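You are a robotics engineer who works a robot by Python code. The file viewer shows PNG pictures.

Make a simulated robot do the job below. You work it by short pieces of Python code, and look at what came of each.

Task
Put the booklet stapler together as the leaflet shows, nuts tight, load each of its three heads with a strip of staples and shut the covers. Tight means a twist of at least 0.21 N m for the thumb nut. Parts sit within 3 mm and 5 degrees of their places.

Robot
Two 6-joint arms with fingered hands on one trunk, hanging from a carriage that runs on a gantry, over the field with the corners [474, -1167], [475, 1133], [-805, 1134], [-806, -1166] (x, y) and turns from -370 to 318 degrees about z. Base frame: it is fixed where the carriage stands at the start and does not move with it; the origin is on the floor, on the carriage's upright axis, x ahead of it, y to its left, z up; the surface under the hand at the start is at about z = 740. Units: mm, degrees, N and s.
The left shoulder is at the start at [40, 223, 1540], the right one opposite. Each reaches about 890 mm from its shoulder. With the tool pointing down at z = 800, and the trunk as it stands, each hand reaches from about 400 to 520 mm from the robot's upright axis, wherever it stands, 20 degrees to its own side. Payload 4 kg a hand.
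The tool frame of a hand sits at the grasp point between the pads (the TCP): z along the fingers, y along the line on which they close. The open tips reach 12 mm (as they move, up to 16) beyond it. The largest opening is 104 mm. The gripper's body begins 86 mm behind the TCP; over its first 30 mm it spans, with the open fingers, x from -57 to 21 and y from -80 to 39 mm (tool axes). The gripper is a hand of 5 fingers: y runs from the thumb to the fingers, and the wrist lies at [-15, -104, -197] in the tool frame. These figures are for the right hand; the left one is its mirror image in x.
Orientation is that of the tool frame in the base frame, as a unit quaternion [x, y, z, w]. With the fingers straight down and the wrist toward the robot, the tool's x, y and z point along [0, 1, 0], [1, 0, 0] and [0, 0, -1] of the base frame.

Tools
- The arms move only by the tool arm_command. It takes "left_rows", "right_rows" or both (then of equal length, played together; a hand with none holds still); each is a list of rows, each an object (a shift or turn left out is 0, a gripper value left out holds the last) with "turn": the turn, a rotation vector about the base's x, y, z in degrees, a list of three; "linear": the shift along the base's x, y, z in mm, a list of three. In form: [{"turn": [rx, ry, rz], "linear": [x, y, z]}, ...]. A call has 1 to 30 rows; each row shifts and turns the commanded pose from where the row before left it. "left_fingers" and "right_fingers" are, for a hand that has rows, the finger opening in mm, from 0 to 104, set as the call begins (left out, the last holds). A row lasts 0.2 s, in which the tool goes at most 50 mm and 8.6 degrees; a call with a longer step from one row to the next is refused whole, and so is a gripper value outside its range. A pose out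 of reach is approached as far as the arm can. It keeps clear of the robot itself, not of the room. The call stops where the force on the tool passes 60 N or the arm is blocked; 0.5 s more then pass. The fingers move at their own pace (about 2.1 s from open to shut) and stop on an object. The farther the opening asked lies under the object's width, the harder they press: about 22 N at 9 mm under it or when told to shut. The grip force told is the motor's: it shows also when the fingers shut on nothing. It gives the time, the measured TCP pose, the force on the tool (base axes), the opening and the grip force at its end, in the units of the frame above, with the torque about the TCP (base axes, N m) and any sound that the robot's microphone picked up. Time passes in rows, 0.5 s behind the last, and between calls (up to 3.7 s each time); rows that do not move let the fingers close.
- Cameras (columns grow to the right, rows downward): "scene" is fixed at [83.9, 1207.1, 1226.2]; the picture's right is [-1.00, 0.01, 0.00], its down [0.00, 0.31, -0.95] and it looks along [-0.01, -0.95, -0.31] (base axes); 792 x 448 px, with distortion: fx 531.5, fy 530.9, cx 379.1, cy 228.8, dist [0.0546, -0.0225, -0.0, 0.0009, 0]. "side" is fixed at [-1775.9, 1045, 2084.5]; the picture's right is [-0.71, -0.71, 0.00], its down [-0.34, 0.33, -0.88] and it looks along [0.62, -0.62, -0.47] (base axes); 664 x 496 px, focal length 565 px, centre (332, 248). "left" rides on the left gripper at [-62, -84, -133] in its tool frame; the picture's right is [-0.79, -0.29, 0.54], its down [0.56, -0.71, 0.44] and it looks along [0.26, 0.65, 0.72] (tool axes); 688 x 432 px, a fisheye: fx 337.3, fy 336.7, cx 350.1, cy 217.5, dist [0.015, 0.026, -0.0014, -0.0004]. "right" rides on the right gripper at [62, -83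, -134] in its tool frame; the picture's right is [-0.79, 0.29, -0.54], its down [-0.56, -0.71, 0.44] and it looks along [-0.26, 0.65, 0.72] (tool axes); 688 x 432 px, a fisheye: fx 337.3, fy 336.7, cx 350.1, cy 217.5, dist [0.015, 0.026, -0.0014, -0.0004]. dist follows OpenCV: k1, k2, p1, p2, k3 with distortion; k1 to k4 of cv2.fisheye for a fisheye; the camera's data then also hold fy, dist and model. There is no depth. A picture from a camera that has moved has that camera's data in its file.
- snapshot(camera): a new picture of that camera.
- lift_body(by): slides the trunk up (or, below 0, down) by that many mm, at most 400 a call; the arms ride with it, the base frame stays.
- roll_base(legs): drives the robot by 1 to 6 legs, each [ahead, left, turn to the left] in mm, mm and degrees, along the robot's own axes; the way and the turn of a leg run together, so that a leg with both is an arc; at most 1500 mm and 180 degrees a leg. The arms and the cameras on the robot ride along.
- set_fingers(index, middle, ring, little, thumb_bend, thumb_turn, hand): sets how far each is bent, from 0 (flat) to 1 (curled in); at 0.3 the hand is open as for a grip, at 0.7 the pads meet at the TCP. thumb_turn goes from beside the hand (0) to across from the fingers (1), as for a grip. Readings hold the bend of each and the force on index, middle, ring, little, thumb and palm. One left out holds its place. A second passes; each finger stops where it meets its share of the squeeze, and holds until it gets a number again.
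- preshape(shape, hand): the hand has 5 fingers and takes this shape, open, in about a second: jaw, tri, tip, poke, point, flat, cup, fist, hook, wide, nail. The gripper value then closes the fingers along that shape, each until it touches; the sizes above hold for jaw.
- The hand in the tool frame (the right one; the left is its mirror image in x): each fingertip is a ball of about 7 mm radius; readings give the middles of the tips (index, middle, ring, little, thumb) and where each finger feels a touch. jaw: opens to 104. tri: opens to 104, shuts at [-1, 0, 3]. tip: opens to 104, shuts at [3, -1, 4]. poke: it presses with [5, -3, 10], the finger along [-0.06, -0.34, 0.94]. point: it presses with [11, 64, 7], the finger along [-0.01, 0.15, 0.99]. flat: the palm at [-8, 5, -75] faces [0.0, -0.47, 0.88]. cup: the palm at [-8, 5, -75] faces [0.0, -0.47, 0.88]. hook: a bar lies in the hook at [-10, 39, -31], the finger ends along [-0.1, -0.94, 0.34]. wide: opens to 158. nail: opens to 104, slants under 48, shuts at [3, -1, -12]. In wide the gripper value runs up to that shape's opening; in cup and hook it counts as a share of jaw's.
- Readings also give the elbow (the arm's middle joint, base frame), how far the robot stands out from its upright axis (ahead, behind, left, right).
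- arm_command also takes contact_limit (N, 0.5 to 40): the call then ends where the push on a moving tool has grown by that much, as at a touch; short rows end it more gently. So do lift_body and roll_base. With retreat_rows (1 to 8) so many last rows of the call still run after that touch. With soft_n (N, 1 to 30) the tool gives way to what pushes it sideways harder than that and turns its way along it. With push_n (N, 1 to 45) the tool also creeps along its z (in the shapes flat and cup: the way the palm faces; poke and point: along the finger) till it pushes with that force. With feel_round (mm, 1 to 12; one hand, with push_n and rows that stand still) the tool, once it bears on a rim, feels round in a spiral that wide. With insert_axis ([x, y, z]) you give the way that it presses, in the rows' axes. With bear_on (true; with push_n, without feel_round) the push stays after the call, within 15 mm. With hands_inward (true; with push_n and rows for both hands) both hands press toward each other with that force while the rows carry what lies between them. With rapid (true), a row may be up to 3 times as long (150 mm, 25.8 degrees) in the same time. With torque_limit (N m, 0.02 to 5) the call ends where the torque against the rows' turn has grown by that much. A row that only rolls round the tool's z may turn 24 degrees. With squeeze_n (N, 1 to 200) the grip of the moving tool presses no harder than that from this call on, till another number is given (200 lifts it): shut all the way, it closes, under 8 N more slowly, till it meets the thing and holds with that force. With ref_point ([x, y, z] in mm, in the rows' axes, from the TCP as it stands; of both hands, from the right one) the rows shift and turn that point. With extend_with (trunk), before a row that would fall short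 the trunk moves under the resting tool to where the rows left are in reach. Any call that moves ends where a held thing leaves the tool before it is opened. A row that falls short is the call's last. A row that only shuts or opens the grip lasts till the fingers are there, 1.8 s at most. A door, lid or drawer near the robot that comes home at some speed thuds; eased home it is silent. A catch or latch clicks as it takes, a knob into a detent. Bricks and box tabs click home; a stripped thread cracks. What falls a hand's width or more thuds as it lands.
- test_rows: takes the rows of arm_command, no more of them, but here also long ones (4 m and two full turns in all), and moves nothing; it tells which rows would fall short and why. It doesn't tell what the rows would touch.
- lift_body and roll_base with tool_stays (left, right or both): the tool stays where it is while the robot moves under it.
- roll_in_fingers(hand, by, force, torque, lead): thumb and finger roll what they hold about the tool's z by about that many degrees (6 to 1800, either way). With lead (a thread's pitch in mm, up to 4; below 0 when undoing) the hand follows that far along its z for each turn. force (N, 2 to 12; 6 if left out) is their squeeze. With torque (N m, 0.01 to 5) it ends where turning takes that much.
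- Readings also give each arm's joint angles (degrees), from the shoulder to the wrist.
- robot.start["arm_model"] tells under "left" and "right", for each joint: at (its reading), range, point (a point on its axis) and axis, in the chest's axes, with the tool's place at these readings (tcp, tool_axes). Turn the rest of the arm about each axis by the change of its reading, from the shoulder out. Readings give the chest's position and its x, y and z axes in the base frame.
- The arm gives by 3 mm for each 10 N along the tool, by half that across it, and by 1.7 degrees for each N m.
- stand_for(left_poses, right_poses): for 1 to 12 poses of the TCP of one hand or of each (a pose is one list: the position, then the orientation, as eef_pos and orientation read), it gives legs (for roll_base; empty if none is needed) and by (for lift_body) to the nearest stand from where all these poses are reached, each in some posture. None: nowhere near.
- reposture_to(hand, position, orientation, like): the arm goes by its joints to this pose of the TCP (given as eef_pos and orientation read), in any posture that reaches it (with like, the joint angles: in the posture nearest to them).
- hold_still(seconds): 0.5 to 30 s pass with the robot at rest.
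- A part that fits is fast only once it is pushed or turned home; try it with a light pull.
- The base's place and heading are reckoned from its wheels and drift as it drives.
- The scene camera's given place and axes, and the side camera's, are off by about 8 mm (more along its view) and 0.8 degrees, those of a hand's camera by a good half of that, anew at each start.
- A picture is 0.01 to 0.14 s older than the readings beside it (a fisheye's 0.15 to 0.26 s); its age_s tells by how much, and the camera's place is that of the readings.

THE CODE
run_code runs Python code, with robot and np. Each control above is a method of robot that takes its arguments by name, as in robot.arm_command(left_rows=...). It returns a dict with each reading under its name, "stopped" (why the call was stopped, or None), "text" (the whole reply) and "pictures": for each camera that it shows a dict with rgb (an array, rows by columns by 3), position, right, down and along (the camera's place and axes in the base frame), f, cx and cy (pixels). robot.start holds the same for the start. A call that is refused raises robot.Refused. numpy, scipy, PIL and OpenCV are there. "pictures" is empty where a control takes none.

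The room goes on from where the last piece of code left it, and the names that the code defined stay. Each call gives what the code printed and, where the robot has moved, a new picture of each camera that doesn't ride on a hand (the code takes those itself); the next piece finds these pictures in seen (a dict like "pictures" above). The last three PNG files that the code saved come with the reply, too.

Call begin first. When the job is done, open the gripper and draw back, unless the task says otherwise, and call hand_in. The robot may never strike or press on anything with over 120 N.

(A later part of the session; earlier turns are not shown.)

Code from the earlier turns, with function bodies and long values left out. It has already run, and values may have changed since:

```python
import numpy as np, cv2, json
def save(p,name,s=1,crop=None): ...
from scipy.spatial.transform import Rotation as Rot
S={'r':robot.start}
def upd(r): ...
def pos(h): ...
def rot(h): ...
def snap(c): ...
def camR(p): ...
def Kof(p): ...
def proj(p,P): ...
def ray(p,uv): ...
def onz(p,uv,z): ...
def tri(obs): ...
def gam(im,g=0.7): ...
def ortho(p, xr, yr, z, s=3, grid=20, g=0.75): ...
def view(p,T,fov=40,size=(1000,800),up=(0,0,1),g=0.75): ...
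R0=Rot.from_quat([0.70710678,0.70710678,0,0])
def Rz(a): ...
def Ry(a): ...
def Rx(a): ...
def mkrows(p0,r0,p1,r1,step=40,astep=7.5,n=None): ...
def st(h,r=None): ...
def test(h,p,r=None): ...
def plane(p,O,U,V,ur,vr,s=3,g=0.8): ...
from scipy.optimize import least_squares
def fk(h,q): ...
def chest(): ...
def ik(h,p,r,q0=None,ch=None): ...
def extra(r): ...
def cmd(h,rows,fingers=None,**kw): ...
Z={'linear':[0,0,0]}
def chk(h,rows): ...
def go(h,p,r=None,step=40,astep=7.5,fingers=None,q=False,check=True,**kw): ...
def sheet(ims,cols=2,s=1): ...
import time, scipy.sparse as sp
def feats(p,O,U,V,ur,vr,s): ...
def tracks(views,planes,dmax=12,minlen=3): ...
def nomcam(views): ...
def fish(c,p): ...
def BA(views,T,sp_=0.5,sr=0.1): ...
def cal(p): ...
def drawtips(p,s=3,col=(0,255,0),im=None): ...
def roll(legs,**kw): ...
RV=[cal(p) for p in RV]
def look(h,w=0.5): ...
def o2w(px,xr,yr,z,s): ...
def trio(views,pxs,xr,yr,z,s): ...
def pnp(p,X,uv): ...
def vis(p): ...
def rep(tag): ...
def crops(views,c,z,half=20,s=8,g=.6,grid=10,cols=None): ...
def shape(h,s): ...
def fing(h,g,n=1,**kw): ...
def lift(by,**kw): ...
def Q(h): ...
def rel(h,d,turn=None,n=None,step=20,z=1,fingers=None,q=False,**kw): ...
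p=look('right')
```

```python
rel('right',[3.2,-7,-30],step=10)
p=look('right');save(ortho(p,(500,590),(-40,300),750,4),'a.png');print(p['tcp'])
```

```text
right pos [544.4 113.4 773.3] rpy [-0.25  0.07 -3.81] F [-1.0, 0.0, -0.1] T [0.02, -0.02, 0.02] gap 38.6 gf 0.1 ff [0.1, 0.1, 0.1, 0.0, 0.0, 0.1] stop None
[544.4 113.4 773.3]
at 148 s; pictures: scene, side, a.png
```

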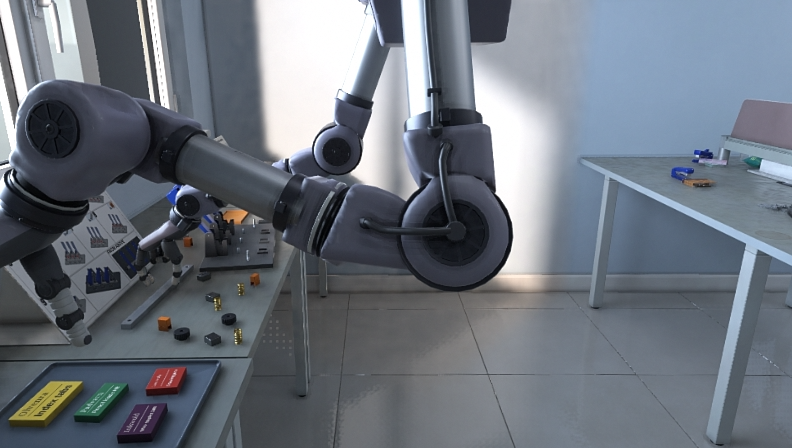

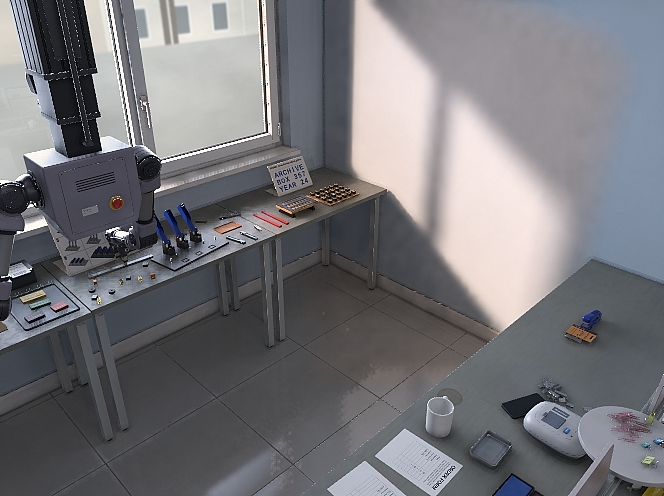

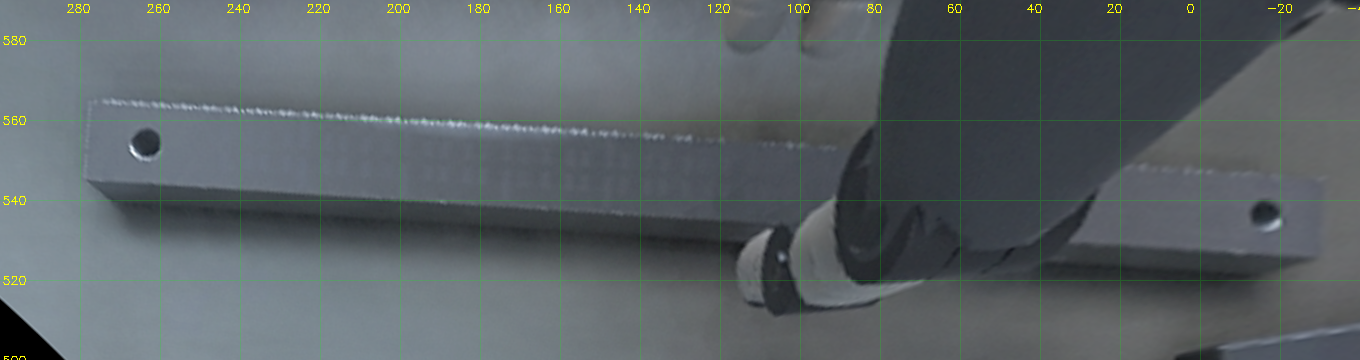

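```python
rel('right',[0.3,-1,-28],n=14,z=0,contact_limit=2.5)
p=look('right');print(p['tcp'],p['tips'],S['r']['right_mean force'],S['r']['right_finger forces'])
save(ortho(p,(500,590),(-40,300),750,4),'a.png')
if p['tcp'][2]<754:
    rel('right',[0,0,1.2])
    fing('right',8,n=3);st('right')
    p=look('right');print(p['tcp'],p['tips'],S['r']['right_mean force'],S['r']['right_finger forces'])
    save(ortho(p,(500,590),(-40,300),750,4),'b.png')
```

```text
>> stopped in row 13 (right hand): the force on the tool changed by as much as was asked; the commanded pose now lies on the row's line, as far along as the tool got
right pos [543.9 110.3 752.8] rpy [-0.25  0.07 -3.81] F [-0.1, -0.1, 0.2] T [0.0, 0.02, 0.02] gap 38.6 gf 0.1 ff [0.1, 0.1, 0.0, 0.0, 0.7, 0.0] stop stopped in row 13 (right hand): the force on the tool changed by as much as was asked; the commanded pose now lies on the row's line, as far along as the tool got
[543.8 110.2 752.7] [[8.0, 26.7, 3.5], [-10.0, 27.4, 4.0], [-25.8, -7.4, -55.2], [-42.2, -9.6, -61.5], [0.5, -27.6, 2.8]] [0.04, 0.32, 0.21] [0.0, 0.3, 0.1, 0.0, 0.0, 0.0]
right pos [542.1 109.5 752.9] rpy [-0.25  0.07 -3.81] F [-0.6, -0.4, -0.2] T [0.03, 0.02, 0.0] gap 41.7 gf 0.0 ff [0.1, 0.0, 0.1, 0.0, 0.0, 0.0] stop None
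right pos [542.  109.7 752.7] rpy [-0.25  0.07 -3.81] F [0.2, 0.6, 0.3] T [-0.01, -0.01, 0.01] gap 13.8 gf 15.4 ff [7.8, 7.6, 0.0, 0.0, 15.7, 0.1] stop None
[542.2 109.6 752.9] [[7.3, 13.8, 3.8], [-9.9, 14.2, 4.5], [-26.5, -4.0, -67.1], [-43.2, -8.1, -70.3], [0.7, -15.5, 3.8]] [-0.54, 0.24, 0.0] [7.1, 6.6, 0.0, 0.0, 13.8, 0.0]
at 155 s; pictures: scene, side, a.png, b.png
```

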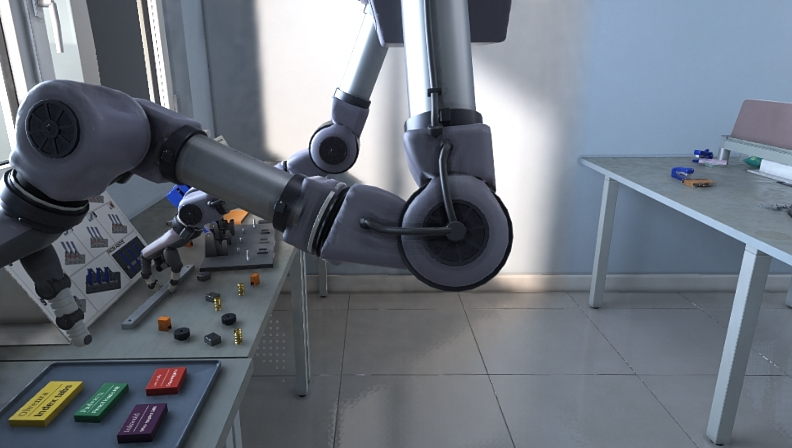

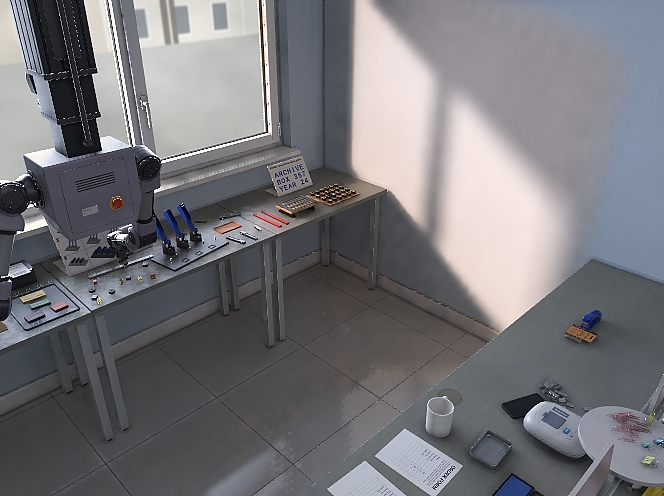

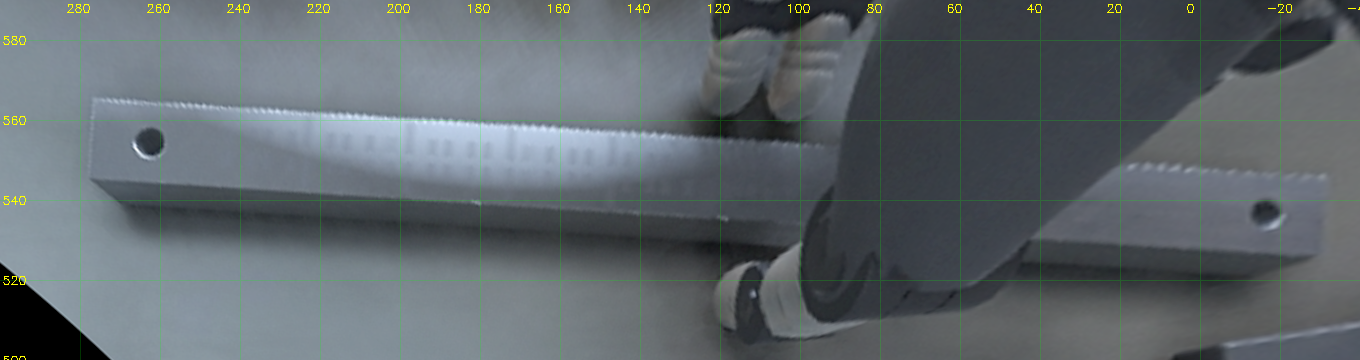

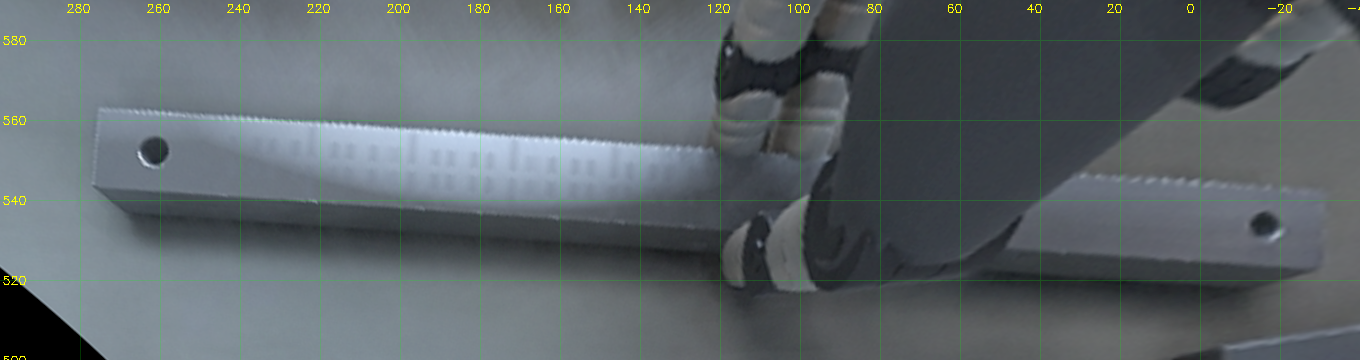

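```python
rel('right',[0,0,20],n=5)
p=look('right',1.0);print(p['tcp'],p['tips'],S['r']['right_mean force'],S['r']['right_finger forces'],S['r']['right_ft_torque'])
save(ortho(p,(500,590),(-40,300),p['tcp'][2]-3.5,4),'b.png');save(gam(p['rgb']),'c.png',2)
```

```text
right pos [543.7 111.7 772.3] rpy [-0.25  0.07 -3.81] F [-0.1, 0.5, -1.6] T [0.0, -0.01, 0.01] gap 13.6 gf 13.2 ff [6.4, 6.3, 0.1, 0.0, 12.4, 0.0] stop None
[543.6 111.8 772. ] [[7.3, 13.8, 3.8], [-9.9, 14.2, 4.5], [-26.5, -4.0, -67.1], [-43.7, -6.4, -69.9], [0.7, -15.5, 3.8]] [-0.1, -0.19, -1.96] [6.5, 6.3, 0.1, 0.0, 12.8, 0.0] [0.01, -0.02, -0.02]
at 157 s; pictures: scene, side, b.png, c.png
```

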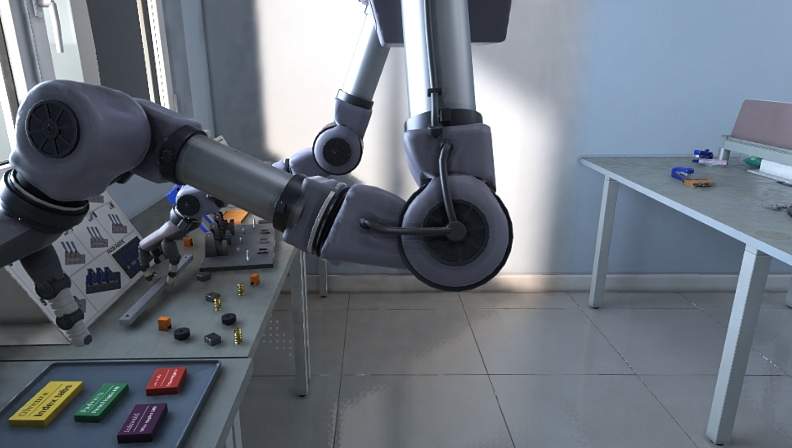

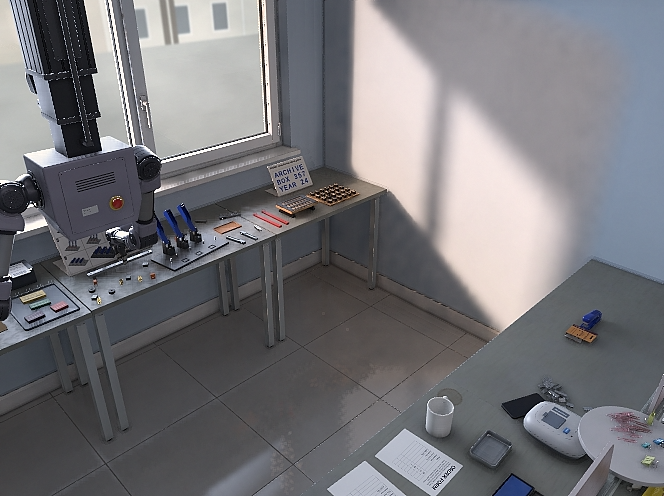

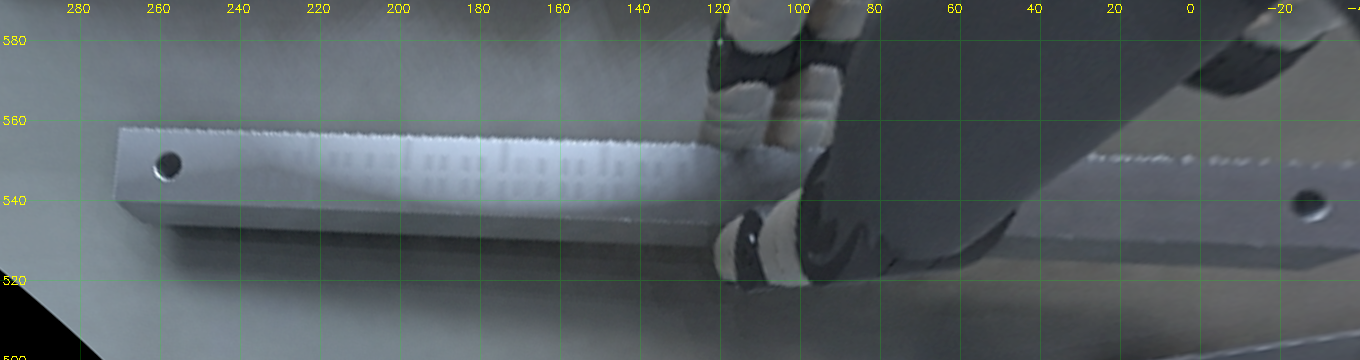

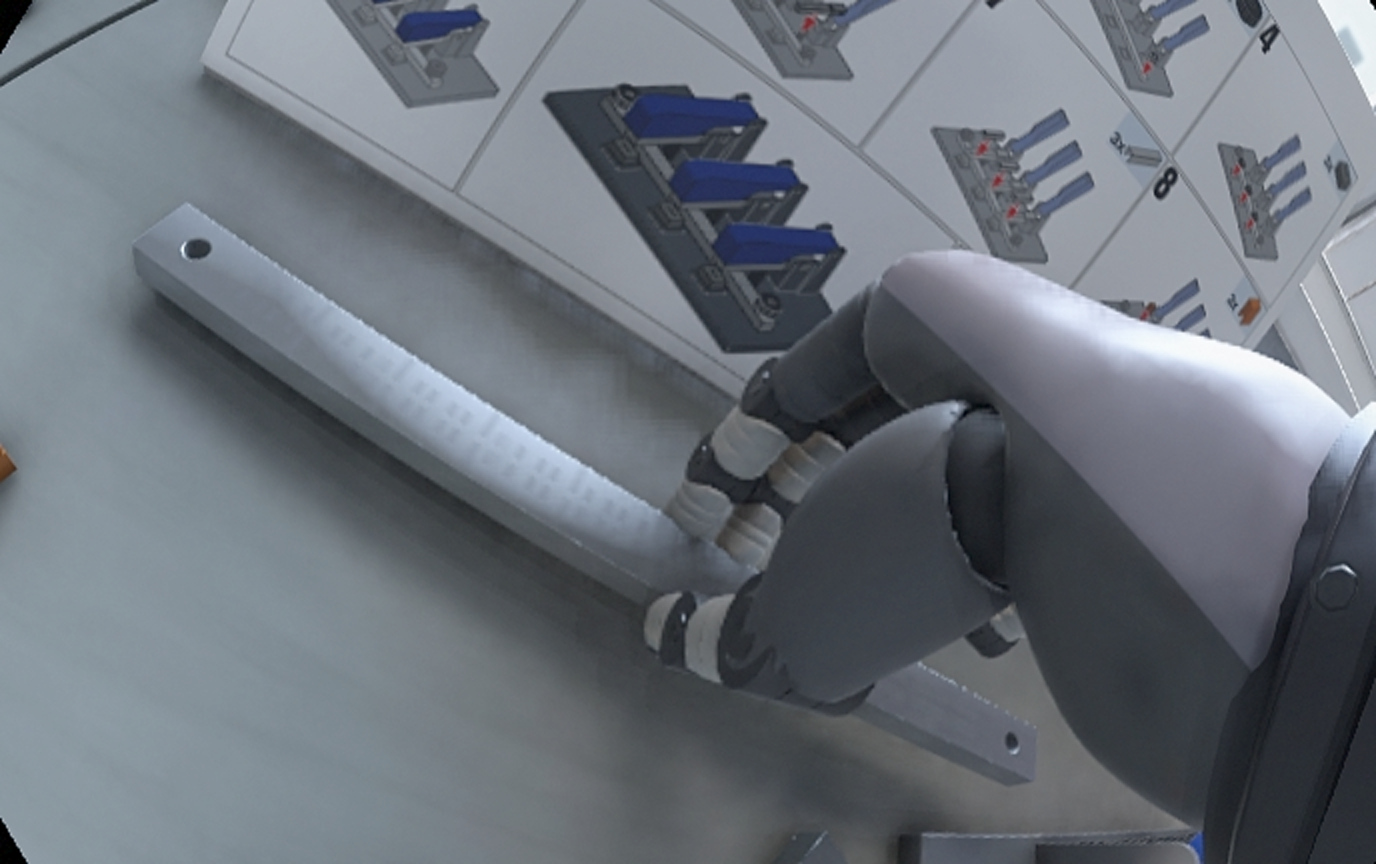

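```python
rel('right',[0,0,-22],n=11,z=0,contact_limit=5)
fing('right',34,n=2)
rel('right',[0.9,13.5,3],n=2)
p=look('right');print(p['tcp'],p['tips']);save(ortho(p,(500,590),(-40,300),750,4),'a.png')
```

```text
right pos [544.2 112.2 752.4] rpy [-0.24 -0.09 -3.89] F [0.5, 1.3, 1.3] T [0.01, -0.01, 0.0] gap 14.2 gf 15.6 ff [8.0, 6.7, 0.0, 0.0, 14.3, 0.0] stop None
right pos [544.9 124.6 753.9] rpy [-0.17  0.16 -3.73] F [0.2, -0.3, 0.2] T [0.01, -0.03, 0.02] gap 34.4 gf 0.0 ff [0.1, 0.0, 0.0, 0.0, 0.0, 0.0] stop None
[545.  124.4 754. ] [[8.8, 23.9, 4.2], [-9.9, 23.5, 3.1], [-26.1, -6.6, -55.1], [-42.2, -8.9, -61.6], [-0.2, -25.8, 3.2]]
at 163 s; pictures: scene, side, a.png
```

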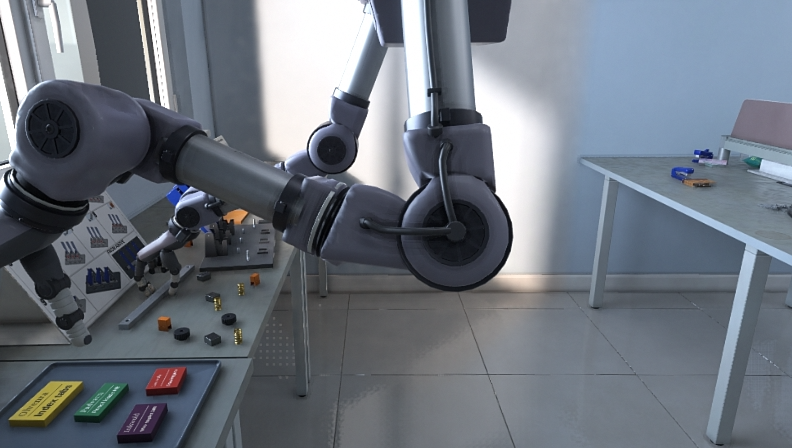

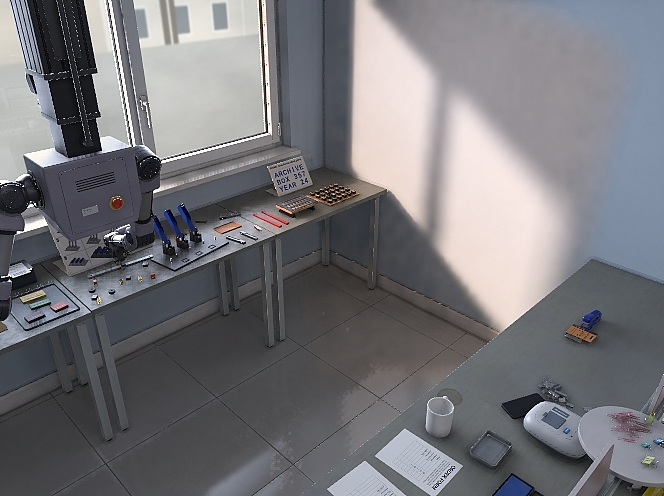

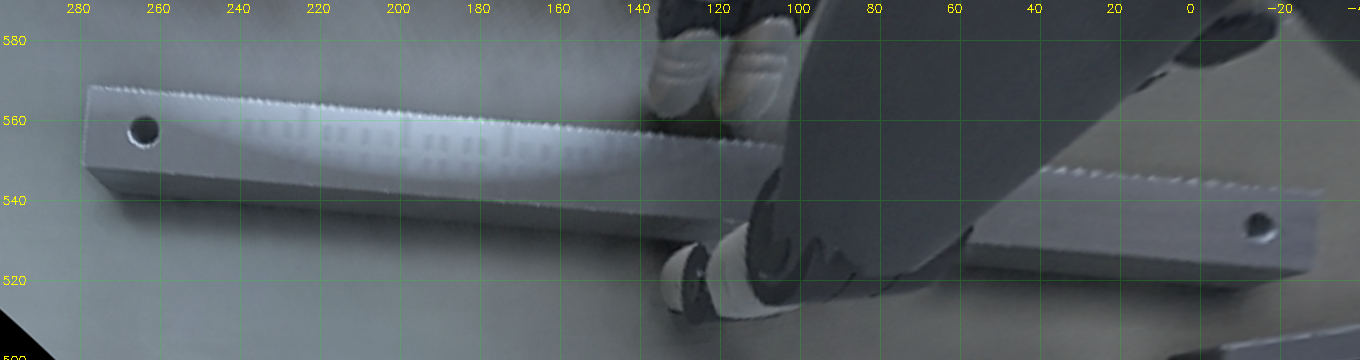

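```python
rel('right',[0.5,0.5,-1.6],turn=[0,0,-1])
fing('right',0,n=4);st('right')
p0=look('right');print(p0['tcp'],p0['tips'],S['r']['right_mean force'],S['r']['right_finger forces'])
save(ortho(p0,(500,590),(-40,300),750,4),'a.png')
rel('right',[0,0,25],n=5)
p=look('right',1.0);print(p['tcp'],p['tips'],S['r']['right_mean force'],S['r']['right_finger forces'],S['r']['right_ft_torque'])
save(ortho(p,(500,590),(-40,300),p['tcp'][2]-p0['tcp'][2]+750,4),'b.png')
```

```text
right pos [545.9 125.3 752.5] rpy [-0.25  0.07 -4.62] F [-0.9, 0.0, 2.2] T [-0.03, 0.03, 0.01] gap 34.7 gf 0.0 ff [0.1, 0.0, 0.0, 0.0, 0.6, 0.0] stop None
right pos [545.5 125.3 752.3] rpy [-0.25  0.07 -4.46] F [-1.0, 1.3, 0.6] T [0.04, -0.02, 0.04] gap 14.4 gf 22.5 ff [9.3, 10.9, 0.0, 0.0, 21.0, 0.0] stop None
[545.5 125.3 752.3] [[6.9, 14.0, 2.6], [-10.4, 13.5, 3.6], [-26.9, -6.3, -66.5], [-42.9, -7.9, -70.0], [-0.3, -15.4, 3.3]] [-0.45, 0.21, 0.62] [9.2, 11.1, 0.1, 0.0, 21.0, 0.0]
right pos [544.6 124.4 776.8] rpy [-0.25  0.07 -4.62] F [-0.3, -0.6, -1.2] T [0.03, 0.02, -0.02] gap 14.3 gf 22.0 ff [9.8, 10.6, 0.1, 0.0, 20.4, 0.0] stop None
[544.9 124.5 776.9] [[6.9, 13.9, 3.9], [-10.4, 13.5, 3.6], [-26.9, -6.3, -66.5], [-42.9, -7.9, -70.0], [-0.3, -15.4, 3.3]] [-0.18, -0.08, -2.03] [9.8, 10.6, 0.0, 0.1, 20.3, 0.0] [-0.02, -0.03, -0.05]
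at 168 s; pictures: scene, side, a.png, b.png
```

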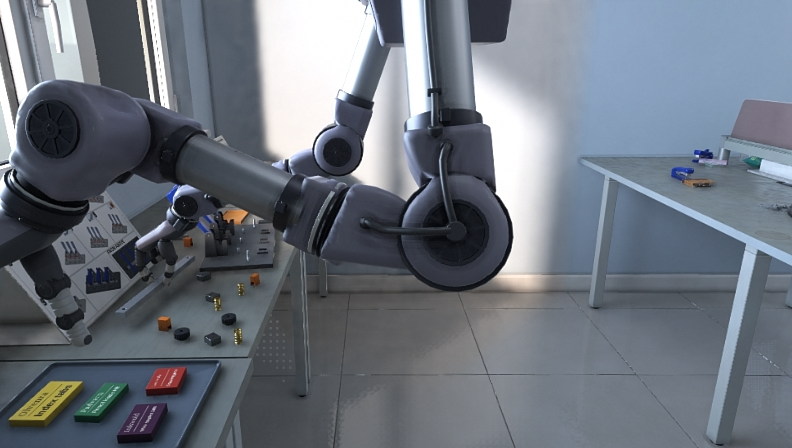

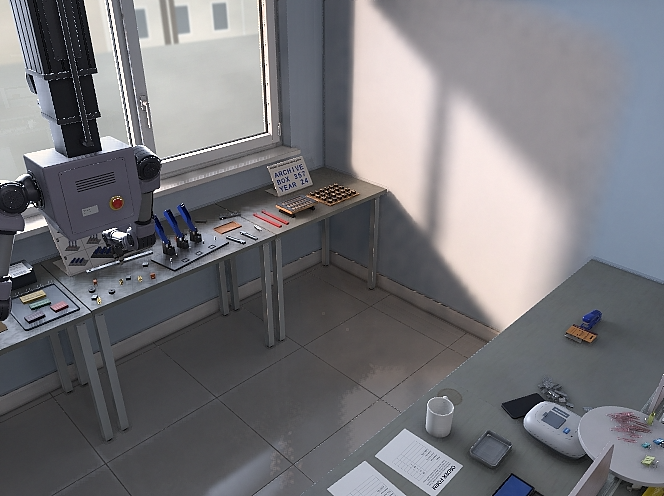

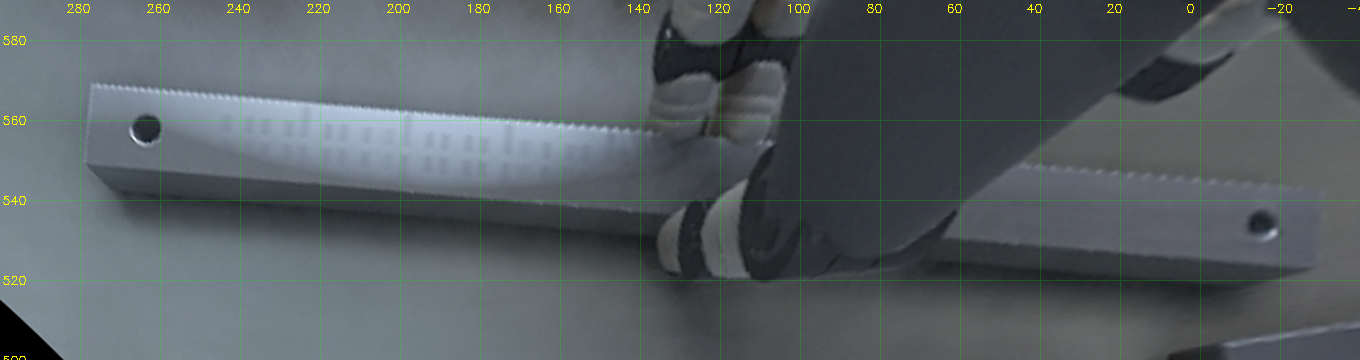

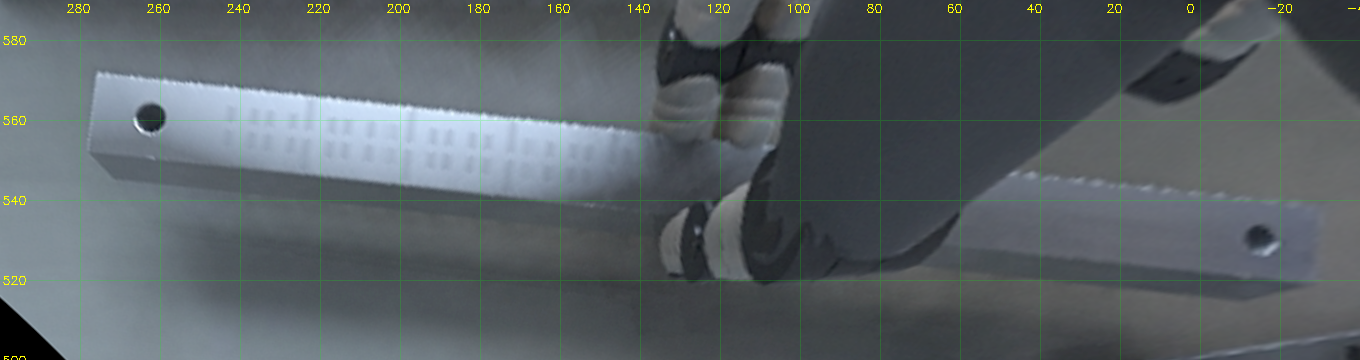

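```python
go('right',[540,125,835],step=15)
go('right',[425,125,840],Rz(8)*R0,step=20,astep=3)
roll([[0,-330,0]])
st('right')
p=look('right');save(gam(p['rgb']),'c.png',2);save(ortho(p,(320,520),(-380,20),750,3.5,20,.6),'a.png')
```

```text
right pos [539.  125.9 835. ] rpy [-0.25  0.07 -4.62] F [0.1, 0.2, -1.8] T [-0.02, 0.0, 0.01] gap 14.3 gf 22.1 ff [9.9, 10.7, 0.0, 0.1, 20.4, 0.0] stop None
right pos [426.3 125.1 841.1] rpy [ 0.15 -0.17  7.87] F [0.3, -0.2, -1.9] T [-0.01, 0.01, 0.01] gap 14.3 gf 22.2 ff [10.3, 10.0, 0.1, 0.0, 20.3, 0.0] stop None
base [1.4, 70.4, -0.6] None
right pos [ 422.2 -205.9  840.3] rpy [ 0.24 -0.1   7.7 ] F [0.0, 0.9, -1.9] T [0.01, 0.0, 0.01] gap 14.3 gf 22.0 ff [10.3, 10.0, 0.1, 0.0, 20.3, 0.0] stop None
at 174 s; pictures: scene, side, c.png, a.png
```

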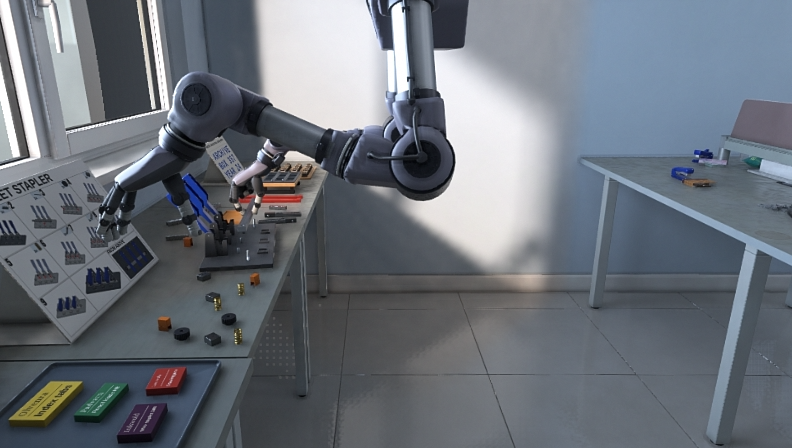

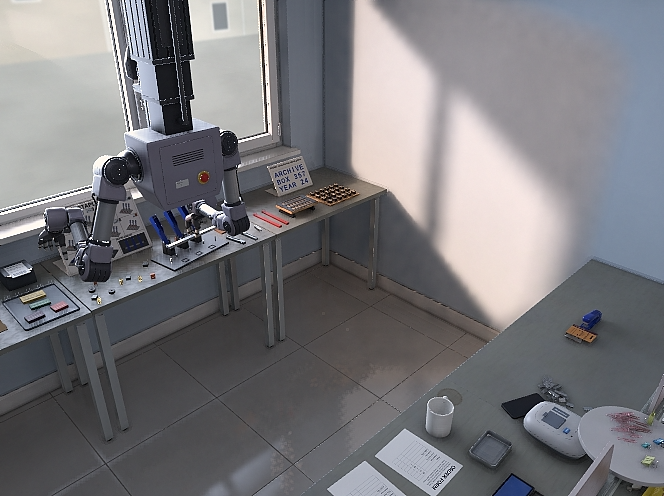

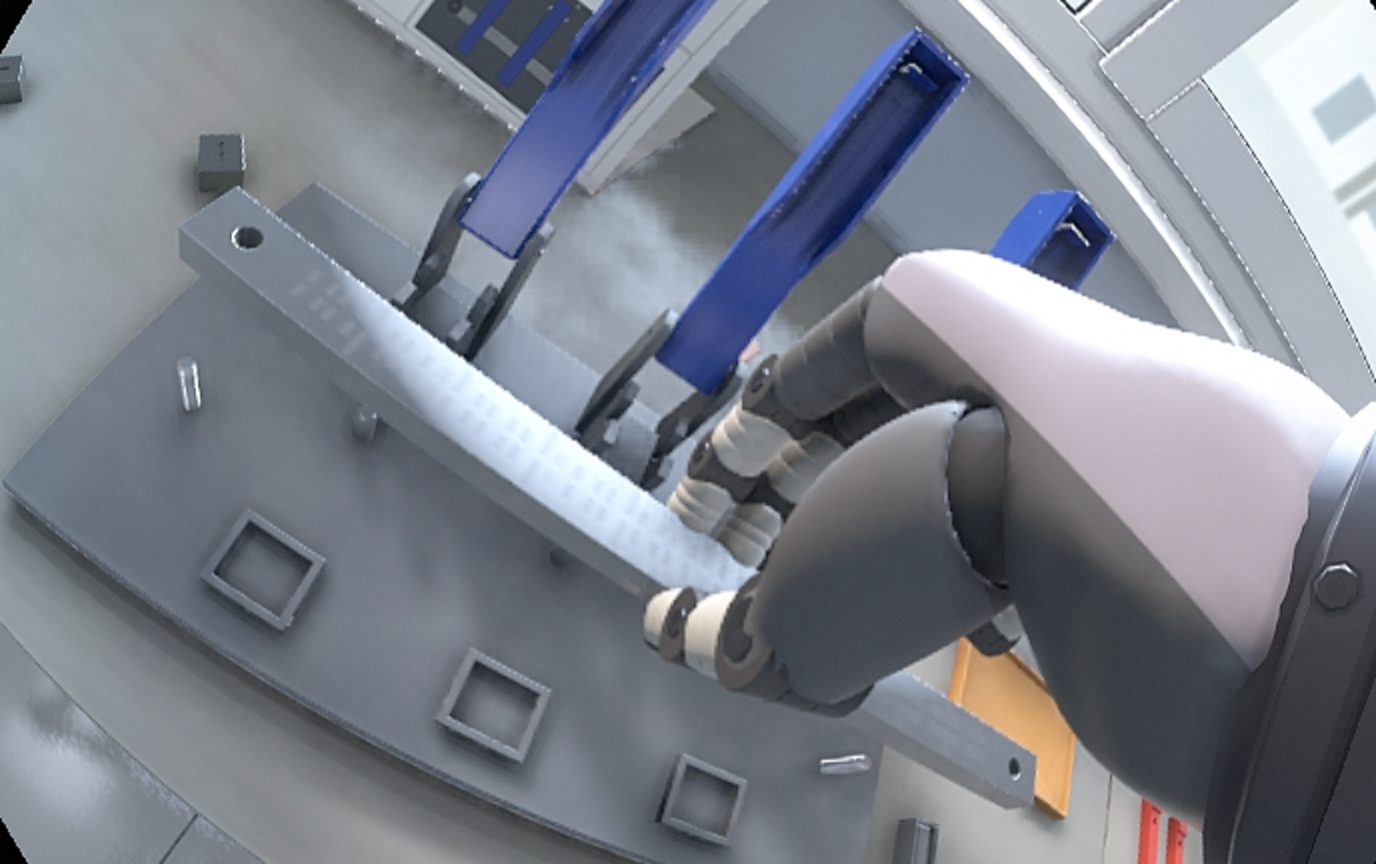

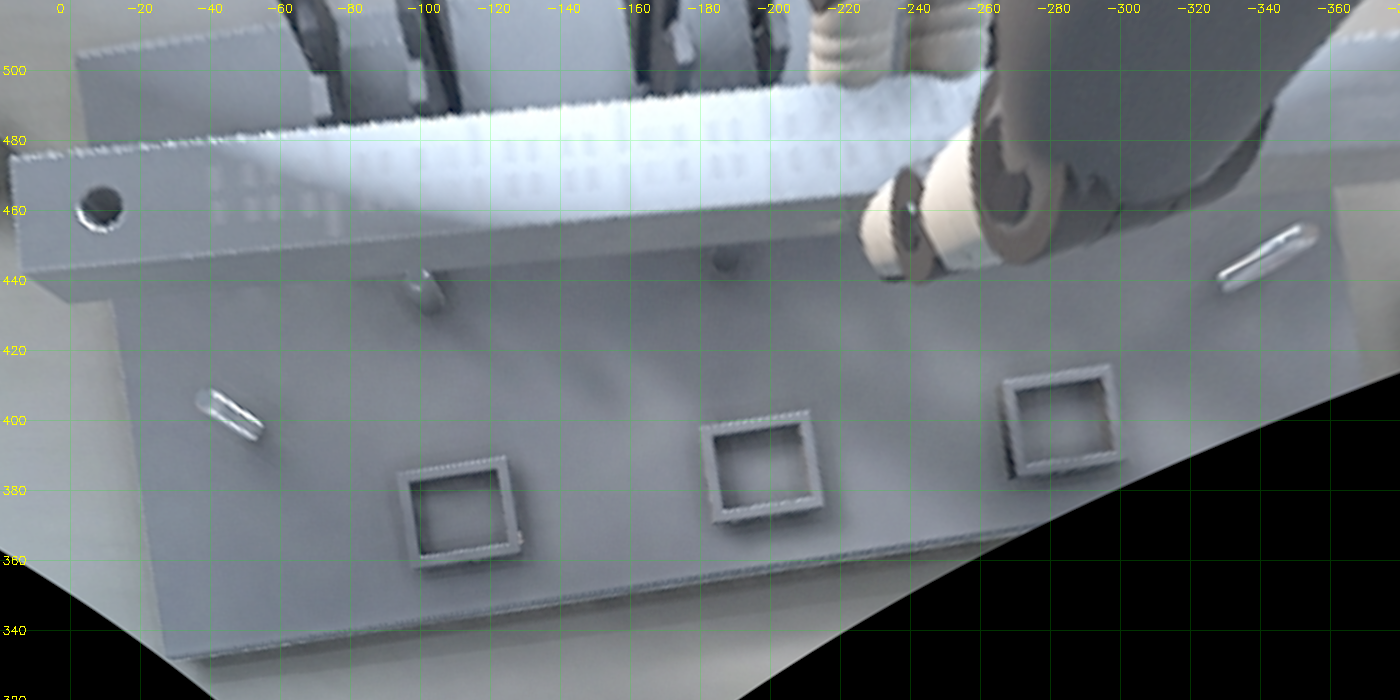

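```python
from scipy.ndimage import map_coordinates, gaussian_filter
def seg(a,b,ds=2.0,trim=1.5,pol=0):
    a=np.array(a,float);b=np.array(b,float);L=np.linalg.norm(b-a);t=(b-a)/L
    return a,b,pol
def samp(segs,ns):
    P=[];T=[];PO=[]
    for (a,b,pol),n in zip(segs,ns):
        a=np.array(a,float);b=np.array(b,float);s=(np.arange(n)+1)/(n+1)
        P.append(a+s[:,None]*(b-a));T.append(np.tile((b-a)/np.linalg.norm(b-a),(n,1)));PO.append(np.full(n,pol))
    return np.vstack(P),np.vstack(T),np.concatenate(PO)
def rect(cx,cy,lx,ly,z,pol=0):
    c=[(cx-lx/2,cy-ly/2,z),(cx+lx/2,cy-ly/2,z),(cx+lx/2,cy+ly/2,z),(cx-lx/2,cy+ly/2,z)]
    return [(c[i],c[(i+1)%4],pol) for i in range(4)]
def circ(cx,cy,r,z,n=24,pol=0):
    c=[(cx+r*np.cos(a),cy+r*np.sin(a),z) for a in np.arange(n+1)*2*np.pi/n]
    return [(c[i],c[i+1],pol) for i in range(n)]
def xf(segs,o,R):
    return [(R.apply(a)+o,R.apply(b)+o,pol) for a,b,pol in segs]
def draw(v,segs,col=(0,255,0),im=None,s=1):
    if im is None: im=np.ascontiguousarray(v['rgb']) if s==1 else cv2.resize(gam(v['rgb'],.7),None,fx=s,fy=s,interpolation=cv2.INTER_CUBIC)
    for a,b,_ in segs:
        n=int(max(2,np.linalg.norm(np.array(a)-b)/5))
        uv=(proj(v,np.linspace(a,b,n))+.5)*s-.5
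        cv2.polylines(im,[np.round(np.clip(uv,-1e4,1e4)*16).astype(np.int32)],False,col,1,cv2.LINE_AA,4)
    return im
# stapler-frame ortho
ST={'o':np.array([418.6,-192.4,750.5]),'yaw':8.8}
def SW(P,st_=None):
    st_=st_ or ST
    return st_['o']+Rz(st_['yaw']).apply(np.array(P,float))
def WS(P,st_=None):
    st_=st_ or ST
    return Rz(-st_['yaw']).apply(np.array(P,float)-st_['o'])
def fortho(p,o,R,xr,yr,z,s=4,grid=10,g=.6,segs=None,stretch=True):
    H=int((xr[1]-xr[0])*s);W=int((yr[1]-yr[0])*s)
    X,Y=np.meshgrid(xr[1]-(np.arange(H)+.5)/s,yr[1]-(np.arange(W)+.5)/s,indexing='ij')
    uv=proj(p,o+R.apply(np.stack([X.ravel(),Y.ravel(),np.full(X.size,z)],1))).reshape(H,W,2).astype(np.float32)
    im=gam(cv2.remap(p['rgb'],uv[...,0],uv[...,1],cv2.INTER_CUBIC),g)
    if stretch:
        v=im[im.sum(2)>0];lo,hi=np.percentile(v,[.3,99]) if len(v) else (0,255);im=np.clip((im-lo)/(hi-lo+1)*235+10,0,255).astype(np.uint8)
    im=np.ascontiguousarray(im)
    if grid:
        ov=im.copy()
        xs=np.arange(np.ceil(xr[0]/grid)*grid,xr[1],grid);ys=np.arange(np.ceil(yr[0]/grid)*grid,yr[1],grid)
        for x in xs: v=int((xr[1]-x)*s);cv2.line(ov,(0,v),(W,v),(0,255,0),1)
        for y in ys: u=int((yr[1]-y)*s);cv2.line(ov,(u,0),(u,H),(0,255,0),1)
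        im=cv2.addWeighted(im,.8,ov,.2,0)
        for x in xs: cv2.putText(im,'%d'%x,(2,int((xr[1]-x)*s)+4),0,0.4,(255,255,0),1)
        for y in ys: cv2.putText(im,'%d'%y,(int((yr[1]-y)*s)-12,12),0,0.4,(255,255,0),1)
    if segs:
        c=R.inv().apply(p['position']-o)
        for sg in segs:
            ab=np.array([sg[0],sg[1]],float);ab=c+(ab-c)*((z-c[2])/(ab[:,2:]-c[2]))
            uv=np.stack([(yr[1]-ab[:,1])*s-.5,(xr[1]-ab[:,0])*s-.5],1)
            cv2.polylines(im,[np.round(uv*16).astype(np.int32)],False,(255,0,0),1,cv2.LINE_AA,4)
    return im
def sortho(p,xr,yr,z,st_=None,**kw):
    st_=st_ or ST
    return fortho(p,st_['o'],Rz(st_['yaw']),xr,yr,z,**kw)
SX=-33.2
def socks(ys=(-85,0,85)): return sum([rect(SX,y,26,31,5.5,1)+rect(SX,y,20,25,5.5,-1) for y in ys],[])
pA=p
save(np.vstack([sortho(v,(-70,20),(-180,180),5.5,segs=socks(),s=4) for v in [pA,RV[3],RV[1]]]),'a.png')
```

```text
at 174 s; pictures: a.png
```

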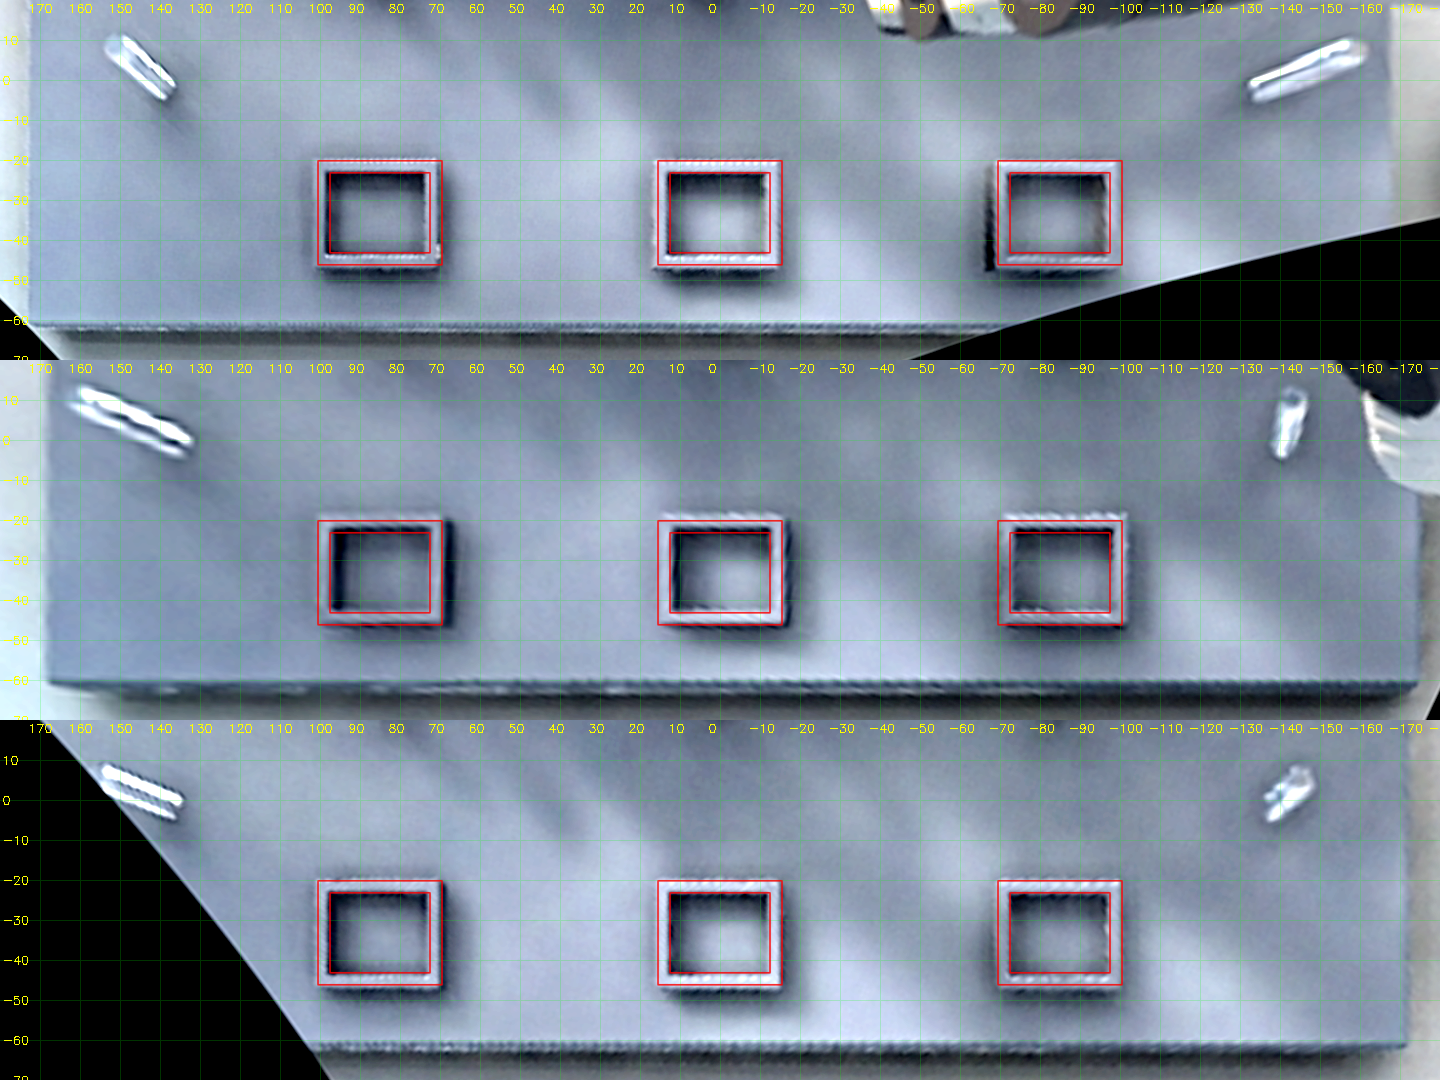

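```python
def gray(p):
    if 'g' not in p: p['g']=gaussian_filter(np.log(p['rgb'].astype(float).mean(2)+8),0.6)
    return p['g']
def toolmask(p,poly=None):
    m=np.full((432,688),255,np.uint8)
    if p['hand']=='right': P=[[688,185],[560,148],[470,117],[430,125],[365,180],[345,215],[330,245],[345,275],[372,280],[345,292],[318,292],[312,345],[420,380],[450,345],[520,335],[600,415],[600,432],[688,432]]
    else: P=[[0,160],[130,122],[240,97],[280,108],[345,160],[375,215],[380,255],[355,275],[345,285],[405,290],[412,350],[300,385],[270,340],[205,325],[90,432],[0,432]]
    cv2.fillPoly(m,[np.array(P)],0)
    m[p['rgb'].sum(2)<6]=0
    return cv2.erode(m,np.ones((5,5),np.uint8),borderValue=0,borderType=cv2.BORDER_CONSTANT)
def efit(views,model,x0,sig,ranges=(4,3,2,1.5,1.5),ds=1.5,usemask=True,thr=0.015,verbose=True,masks=None):
    # model(x,i) -> world segs for view i
    x=np.array(x0,float);x0=x.copy();sig=np.array(sig,float)
    NS=[[int(max(1,np.linalg.norm(np.array(a)-b)/ds-1)) for a,b,_ in model(x,i)] for i in range(len(views))]
    MK=masks or [toolmask(p) if usemask else np.full((432,688),255,np.uint8) for p in views]
    for rg in ranges:
        D=[]
        for i,p in enumerate(views):
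            P,T,PO=samp(model(x,i),NS[i]);uv=proj(p,P);tt=proj(p,P+.1*T)-uv;tt/=np.linalg.norm(tt,axis=1)[:,None]+1e-12
            nn=np.stack([tt[:,1],-tt[:,0]],1)  # left of the tangent seen from the camera
            ok=(uv[:,0]>3)&(uv[:,0]<684)&(uv[:,1]>3)&(uv[:,1]<428)
            ok[ok]&=MK[i][uv[ok,1].astype(int),uv[ok,0].astype(int)]>0
            s=np.arange(-rg,rg+.01,.1);G=0
            for k in (-1,0,1):
                q=uv[:,None]+s[None,:,None]*nn[:,None]+k*tt[:,None]
                f=lambda q: map_coordinates(gray(p),[q[...,1],q[...,0]],order=3,prefilter=False,mode='nearest')
                G=G+(f(q+.5*nn[:,None])-f(q-.5*nn[:,None]))/3
            G=np.where(PO[:,None]==0,np.abs(G),G*PO[:,None])
            j=(G*np.exp(-.5*(s/(rg*1.2))**2)).argmax(1)
            for _ in range(8):
                a=np.arange(len(j));jp=np.minimum(j+1,len(s)-1);jm=np.maximum(j-1,0)
                j=np.where(G[a,jp]>G[a,j],jp,np.where(G[a,jm]>G[a,j],jm,j))
            gm=G[np.arange(len(j)),j];ok&=(gm>thr)&(j>0)&(j<len(s)-1)
            D.append((uv+s[j][:,None]*nn,nn,ok,np.minimum(1,np.maximum(gm,0)/0.06)**.5))
        def res(x):
            out=[]
            for i,p in enumerate(views):
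                P,_,_=samp(model(x,i),NS[i]);q,nn,ok,w=D[i]
                e=(((proj(p,P)-q)*nn).sum(1)*w)[ok]/0.35
                out.append(e/(1+e*e/2)**.25*0.5)
            return np.r_[np.concatenate(out),(x-x0)/sig]
        s_=least_squares(res,x,x_scale=sig,max_nfev=8,diff_step=None);x=s_.x
    sd=np.sqrt(np.diag(np.linalg.inv(s_.jac.T@s_.jac)))
    if verbose: print('efit n',[int(d[2].sum()) for d in D],'of',[len(d[2]) for d in D],'med px %.2f'%(np.median(np.abs(s_.fun[:-len(x)]))*.7),'x',x,'sd',sd)
    return x
DIM=dict(sx=-33.2,ox=27,oy=31,ix=21,iy=25,h=5.5,pitch=85,fx=-61.5,hy=171,bx=111)
def stsegs(D=DIM,sk=(-1,0,1),inner=True):
    s=[]
    for k in sk:
        s+=rect(D['sx'],k*D['pitch'],D['ox'],D['oy'],D['h'],1)
        if inner: s+=rect(D['sx'],k*D['pitch'],D['ix'],D['iy'],D['h'],-1)
    return s
def platesegs(D=DIM):
    return rect((D['fx']+D['bx'])/2,0,D['bx']-D['fx'],2*D['hy'],0,0)
V=[pA,RV[1],RV[2],RV[3],RV[4]]
def model(x,i):
    D=dict(DIM,ox=x[0],oy=x[1],ix=x[2],iy=x[3],pitch=x[4]);y=x[5+4*i:9+4*i]
    return xf(stsegs(D),y[:3],Rz(y[3]))
t=time.time()
x=efit(V,model,[27,31,21,25,85]+[418.6,-192.4,750.5,8.8]*5,[2,2,2,2,1]+[2,2,.8,.3]*5)
print(time.time()-t)
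```

```text
efit n [375, 381, 360, 380, 353] of [381, 381, 381, 381, 381] med px 0.10 x [  27.26   31.04   20.73   24.82   85.25  418.17 -191.5   750.23    8.65  418.3  -191.86  750.05    8.72  419.33 -192.94  750.69    8.53  419.64
 -193.06  751.05    8.73  418.97 -191.63  750.63    8.73] sd [0.06 0.08 0.07 0.08 0.12 0.09 0.07 0.31 0.03 0.07 0.12 0.44 0.04 0.09 0.06 0.42 0.04 0.11 0.19 0.41 0.04 0.09 0.42 0.43 0.05]
8.672763109207153
at 174 s; pictures: none, as the robot has not moved
```

```python
DIM.update(ox=27.2,oy=31,ix=20.7,iy=24.75)
ST={'o':np.array([418.9,-192.2,751.]),'yaw':8.7}
def locate(p,segs=None,verbose=True,sig=(2,2,1,.3,.1,.1),ranges=(4,3,2,1.5,1.5),masks=None):
    # returns the view with its camera (and tcp) corrected into the stapler's fixed frame ST
    segs=segs or stsegs();Rs=Rz(ST['yaw']);piv=p['tcp']
    Wd=xf(segs,ST['o'],Rs)
    def model(x,i):
        R=Rot.from_euler('zyx',x[3:6],degrees=True);return xf(Wd,piv-R.apply(piv)+x[:3],R)
    x=efit([p],model,np.zeros(6),sig,ranges=ranges,verbose=verbose,masks=masks)
    R=Rot.from_euler('zyx',x[3:6],degrees=True).inv();q=dict(p)
    q['position']=piv+R.apply(p['position']-piv-x[:3]);q['tcp']=piv+R.apply(-x[:3]);q['q']=(R*Rot.from_quat(p['q'])).as_quat()
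    for k in ('right','down','along'): q[k]=R.apply(p[k])
    q['corr']=x
    return q
def cyl(p,cx,cy,r,z0,z1,st_=None):
    c=WS(p['position'],st_);d=np.array([cx,cy])-c[:2];d/=np.linalg.norm(d);n=np.array([-d[1],d[0]])
    return [((cx+s*r*n[0],cy+s*r*n[1],z0),(cx+s*r*n[0],cy+s*r*n[1],z1),0) for s in (-1,1)]+circ(cx,cy,r,z0,12)+circ(cx,cy,r,z1,12)
LA=[locate(v) for v in V]
rows=[]
for y in (140,-140):
    rows.append(np.hstack([sortho(v,(-12,20),(y-24,y+24),12,s=7,segs=cyl(v,0,y,3,0,26)) for v in [LA[0],LA[1],LA[3],LA[4]]]))
for y in (85,-85):
    rows.append(np.hstack([sortho(v,(12,44),(y-24,y+24),8,s=7,segs=cyl(v,27.5,y,4,0,16)) for v in [LA[2],LA[1],LA[3],LA[4]]]))
save(np.vstack(rows),'a.png')
```

```text
efit n [373] of [378] med px 0.10 x [-0.89  0.75 -0.16 -0.04  0.01  0.04] sd [0.15 0.13 0.14 0.03 0.1  0.08]
efit n [378] of [378] med px 0.10 x [-0.62  0.11 -0.18  0.02  0.01  0.02] sd [0.3  0.25 0.35 0.04 0.1  0.09]
efit n [357] of [378] med px 0.10 x [ 0.17 -0.72  0.47 -0.17  0.   -0.  ] sd [0.26 0.25 0.26 0.04 0.1  0.09]
efit n [377] of [378] med px 0.10 x [ 0.66 -1.24  0.8   0.03  0.01  0.01] sd [0.28 0.2  0.36 0.05 0.1  0.09]
efit n [350] of [378] med px 0.19 x [ 0.13 -0.11  0.19  0.03  0.01  0.02] sd [0.31 0.31 0.61 0.05 0.1  0.08]
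at 174 s; pictures: a.png
```

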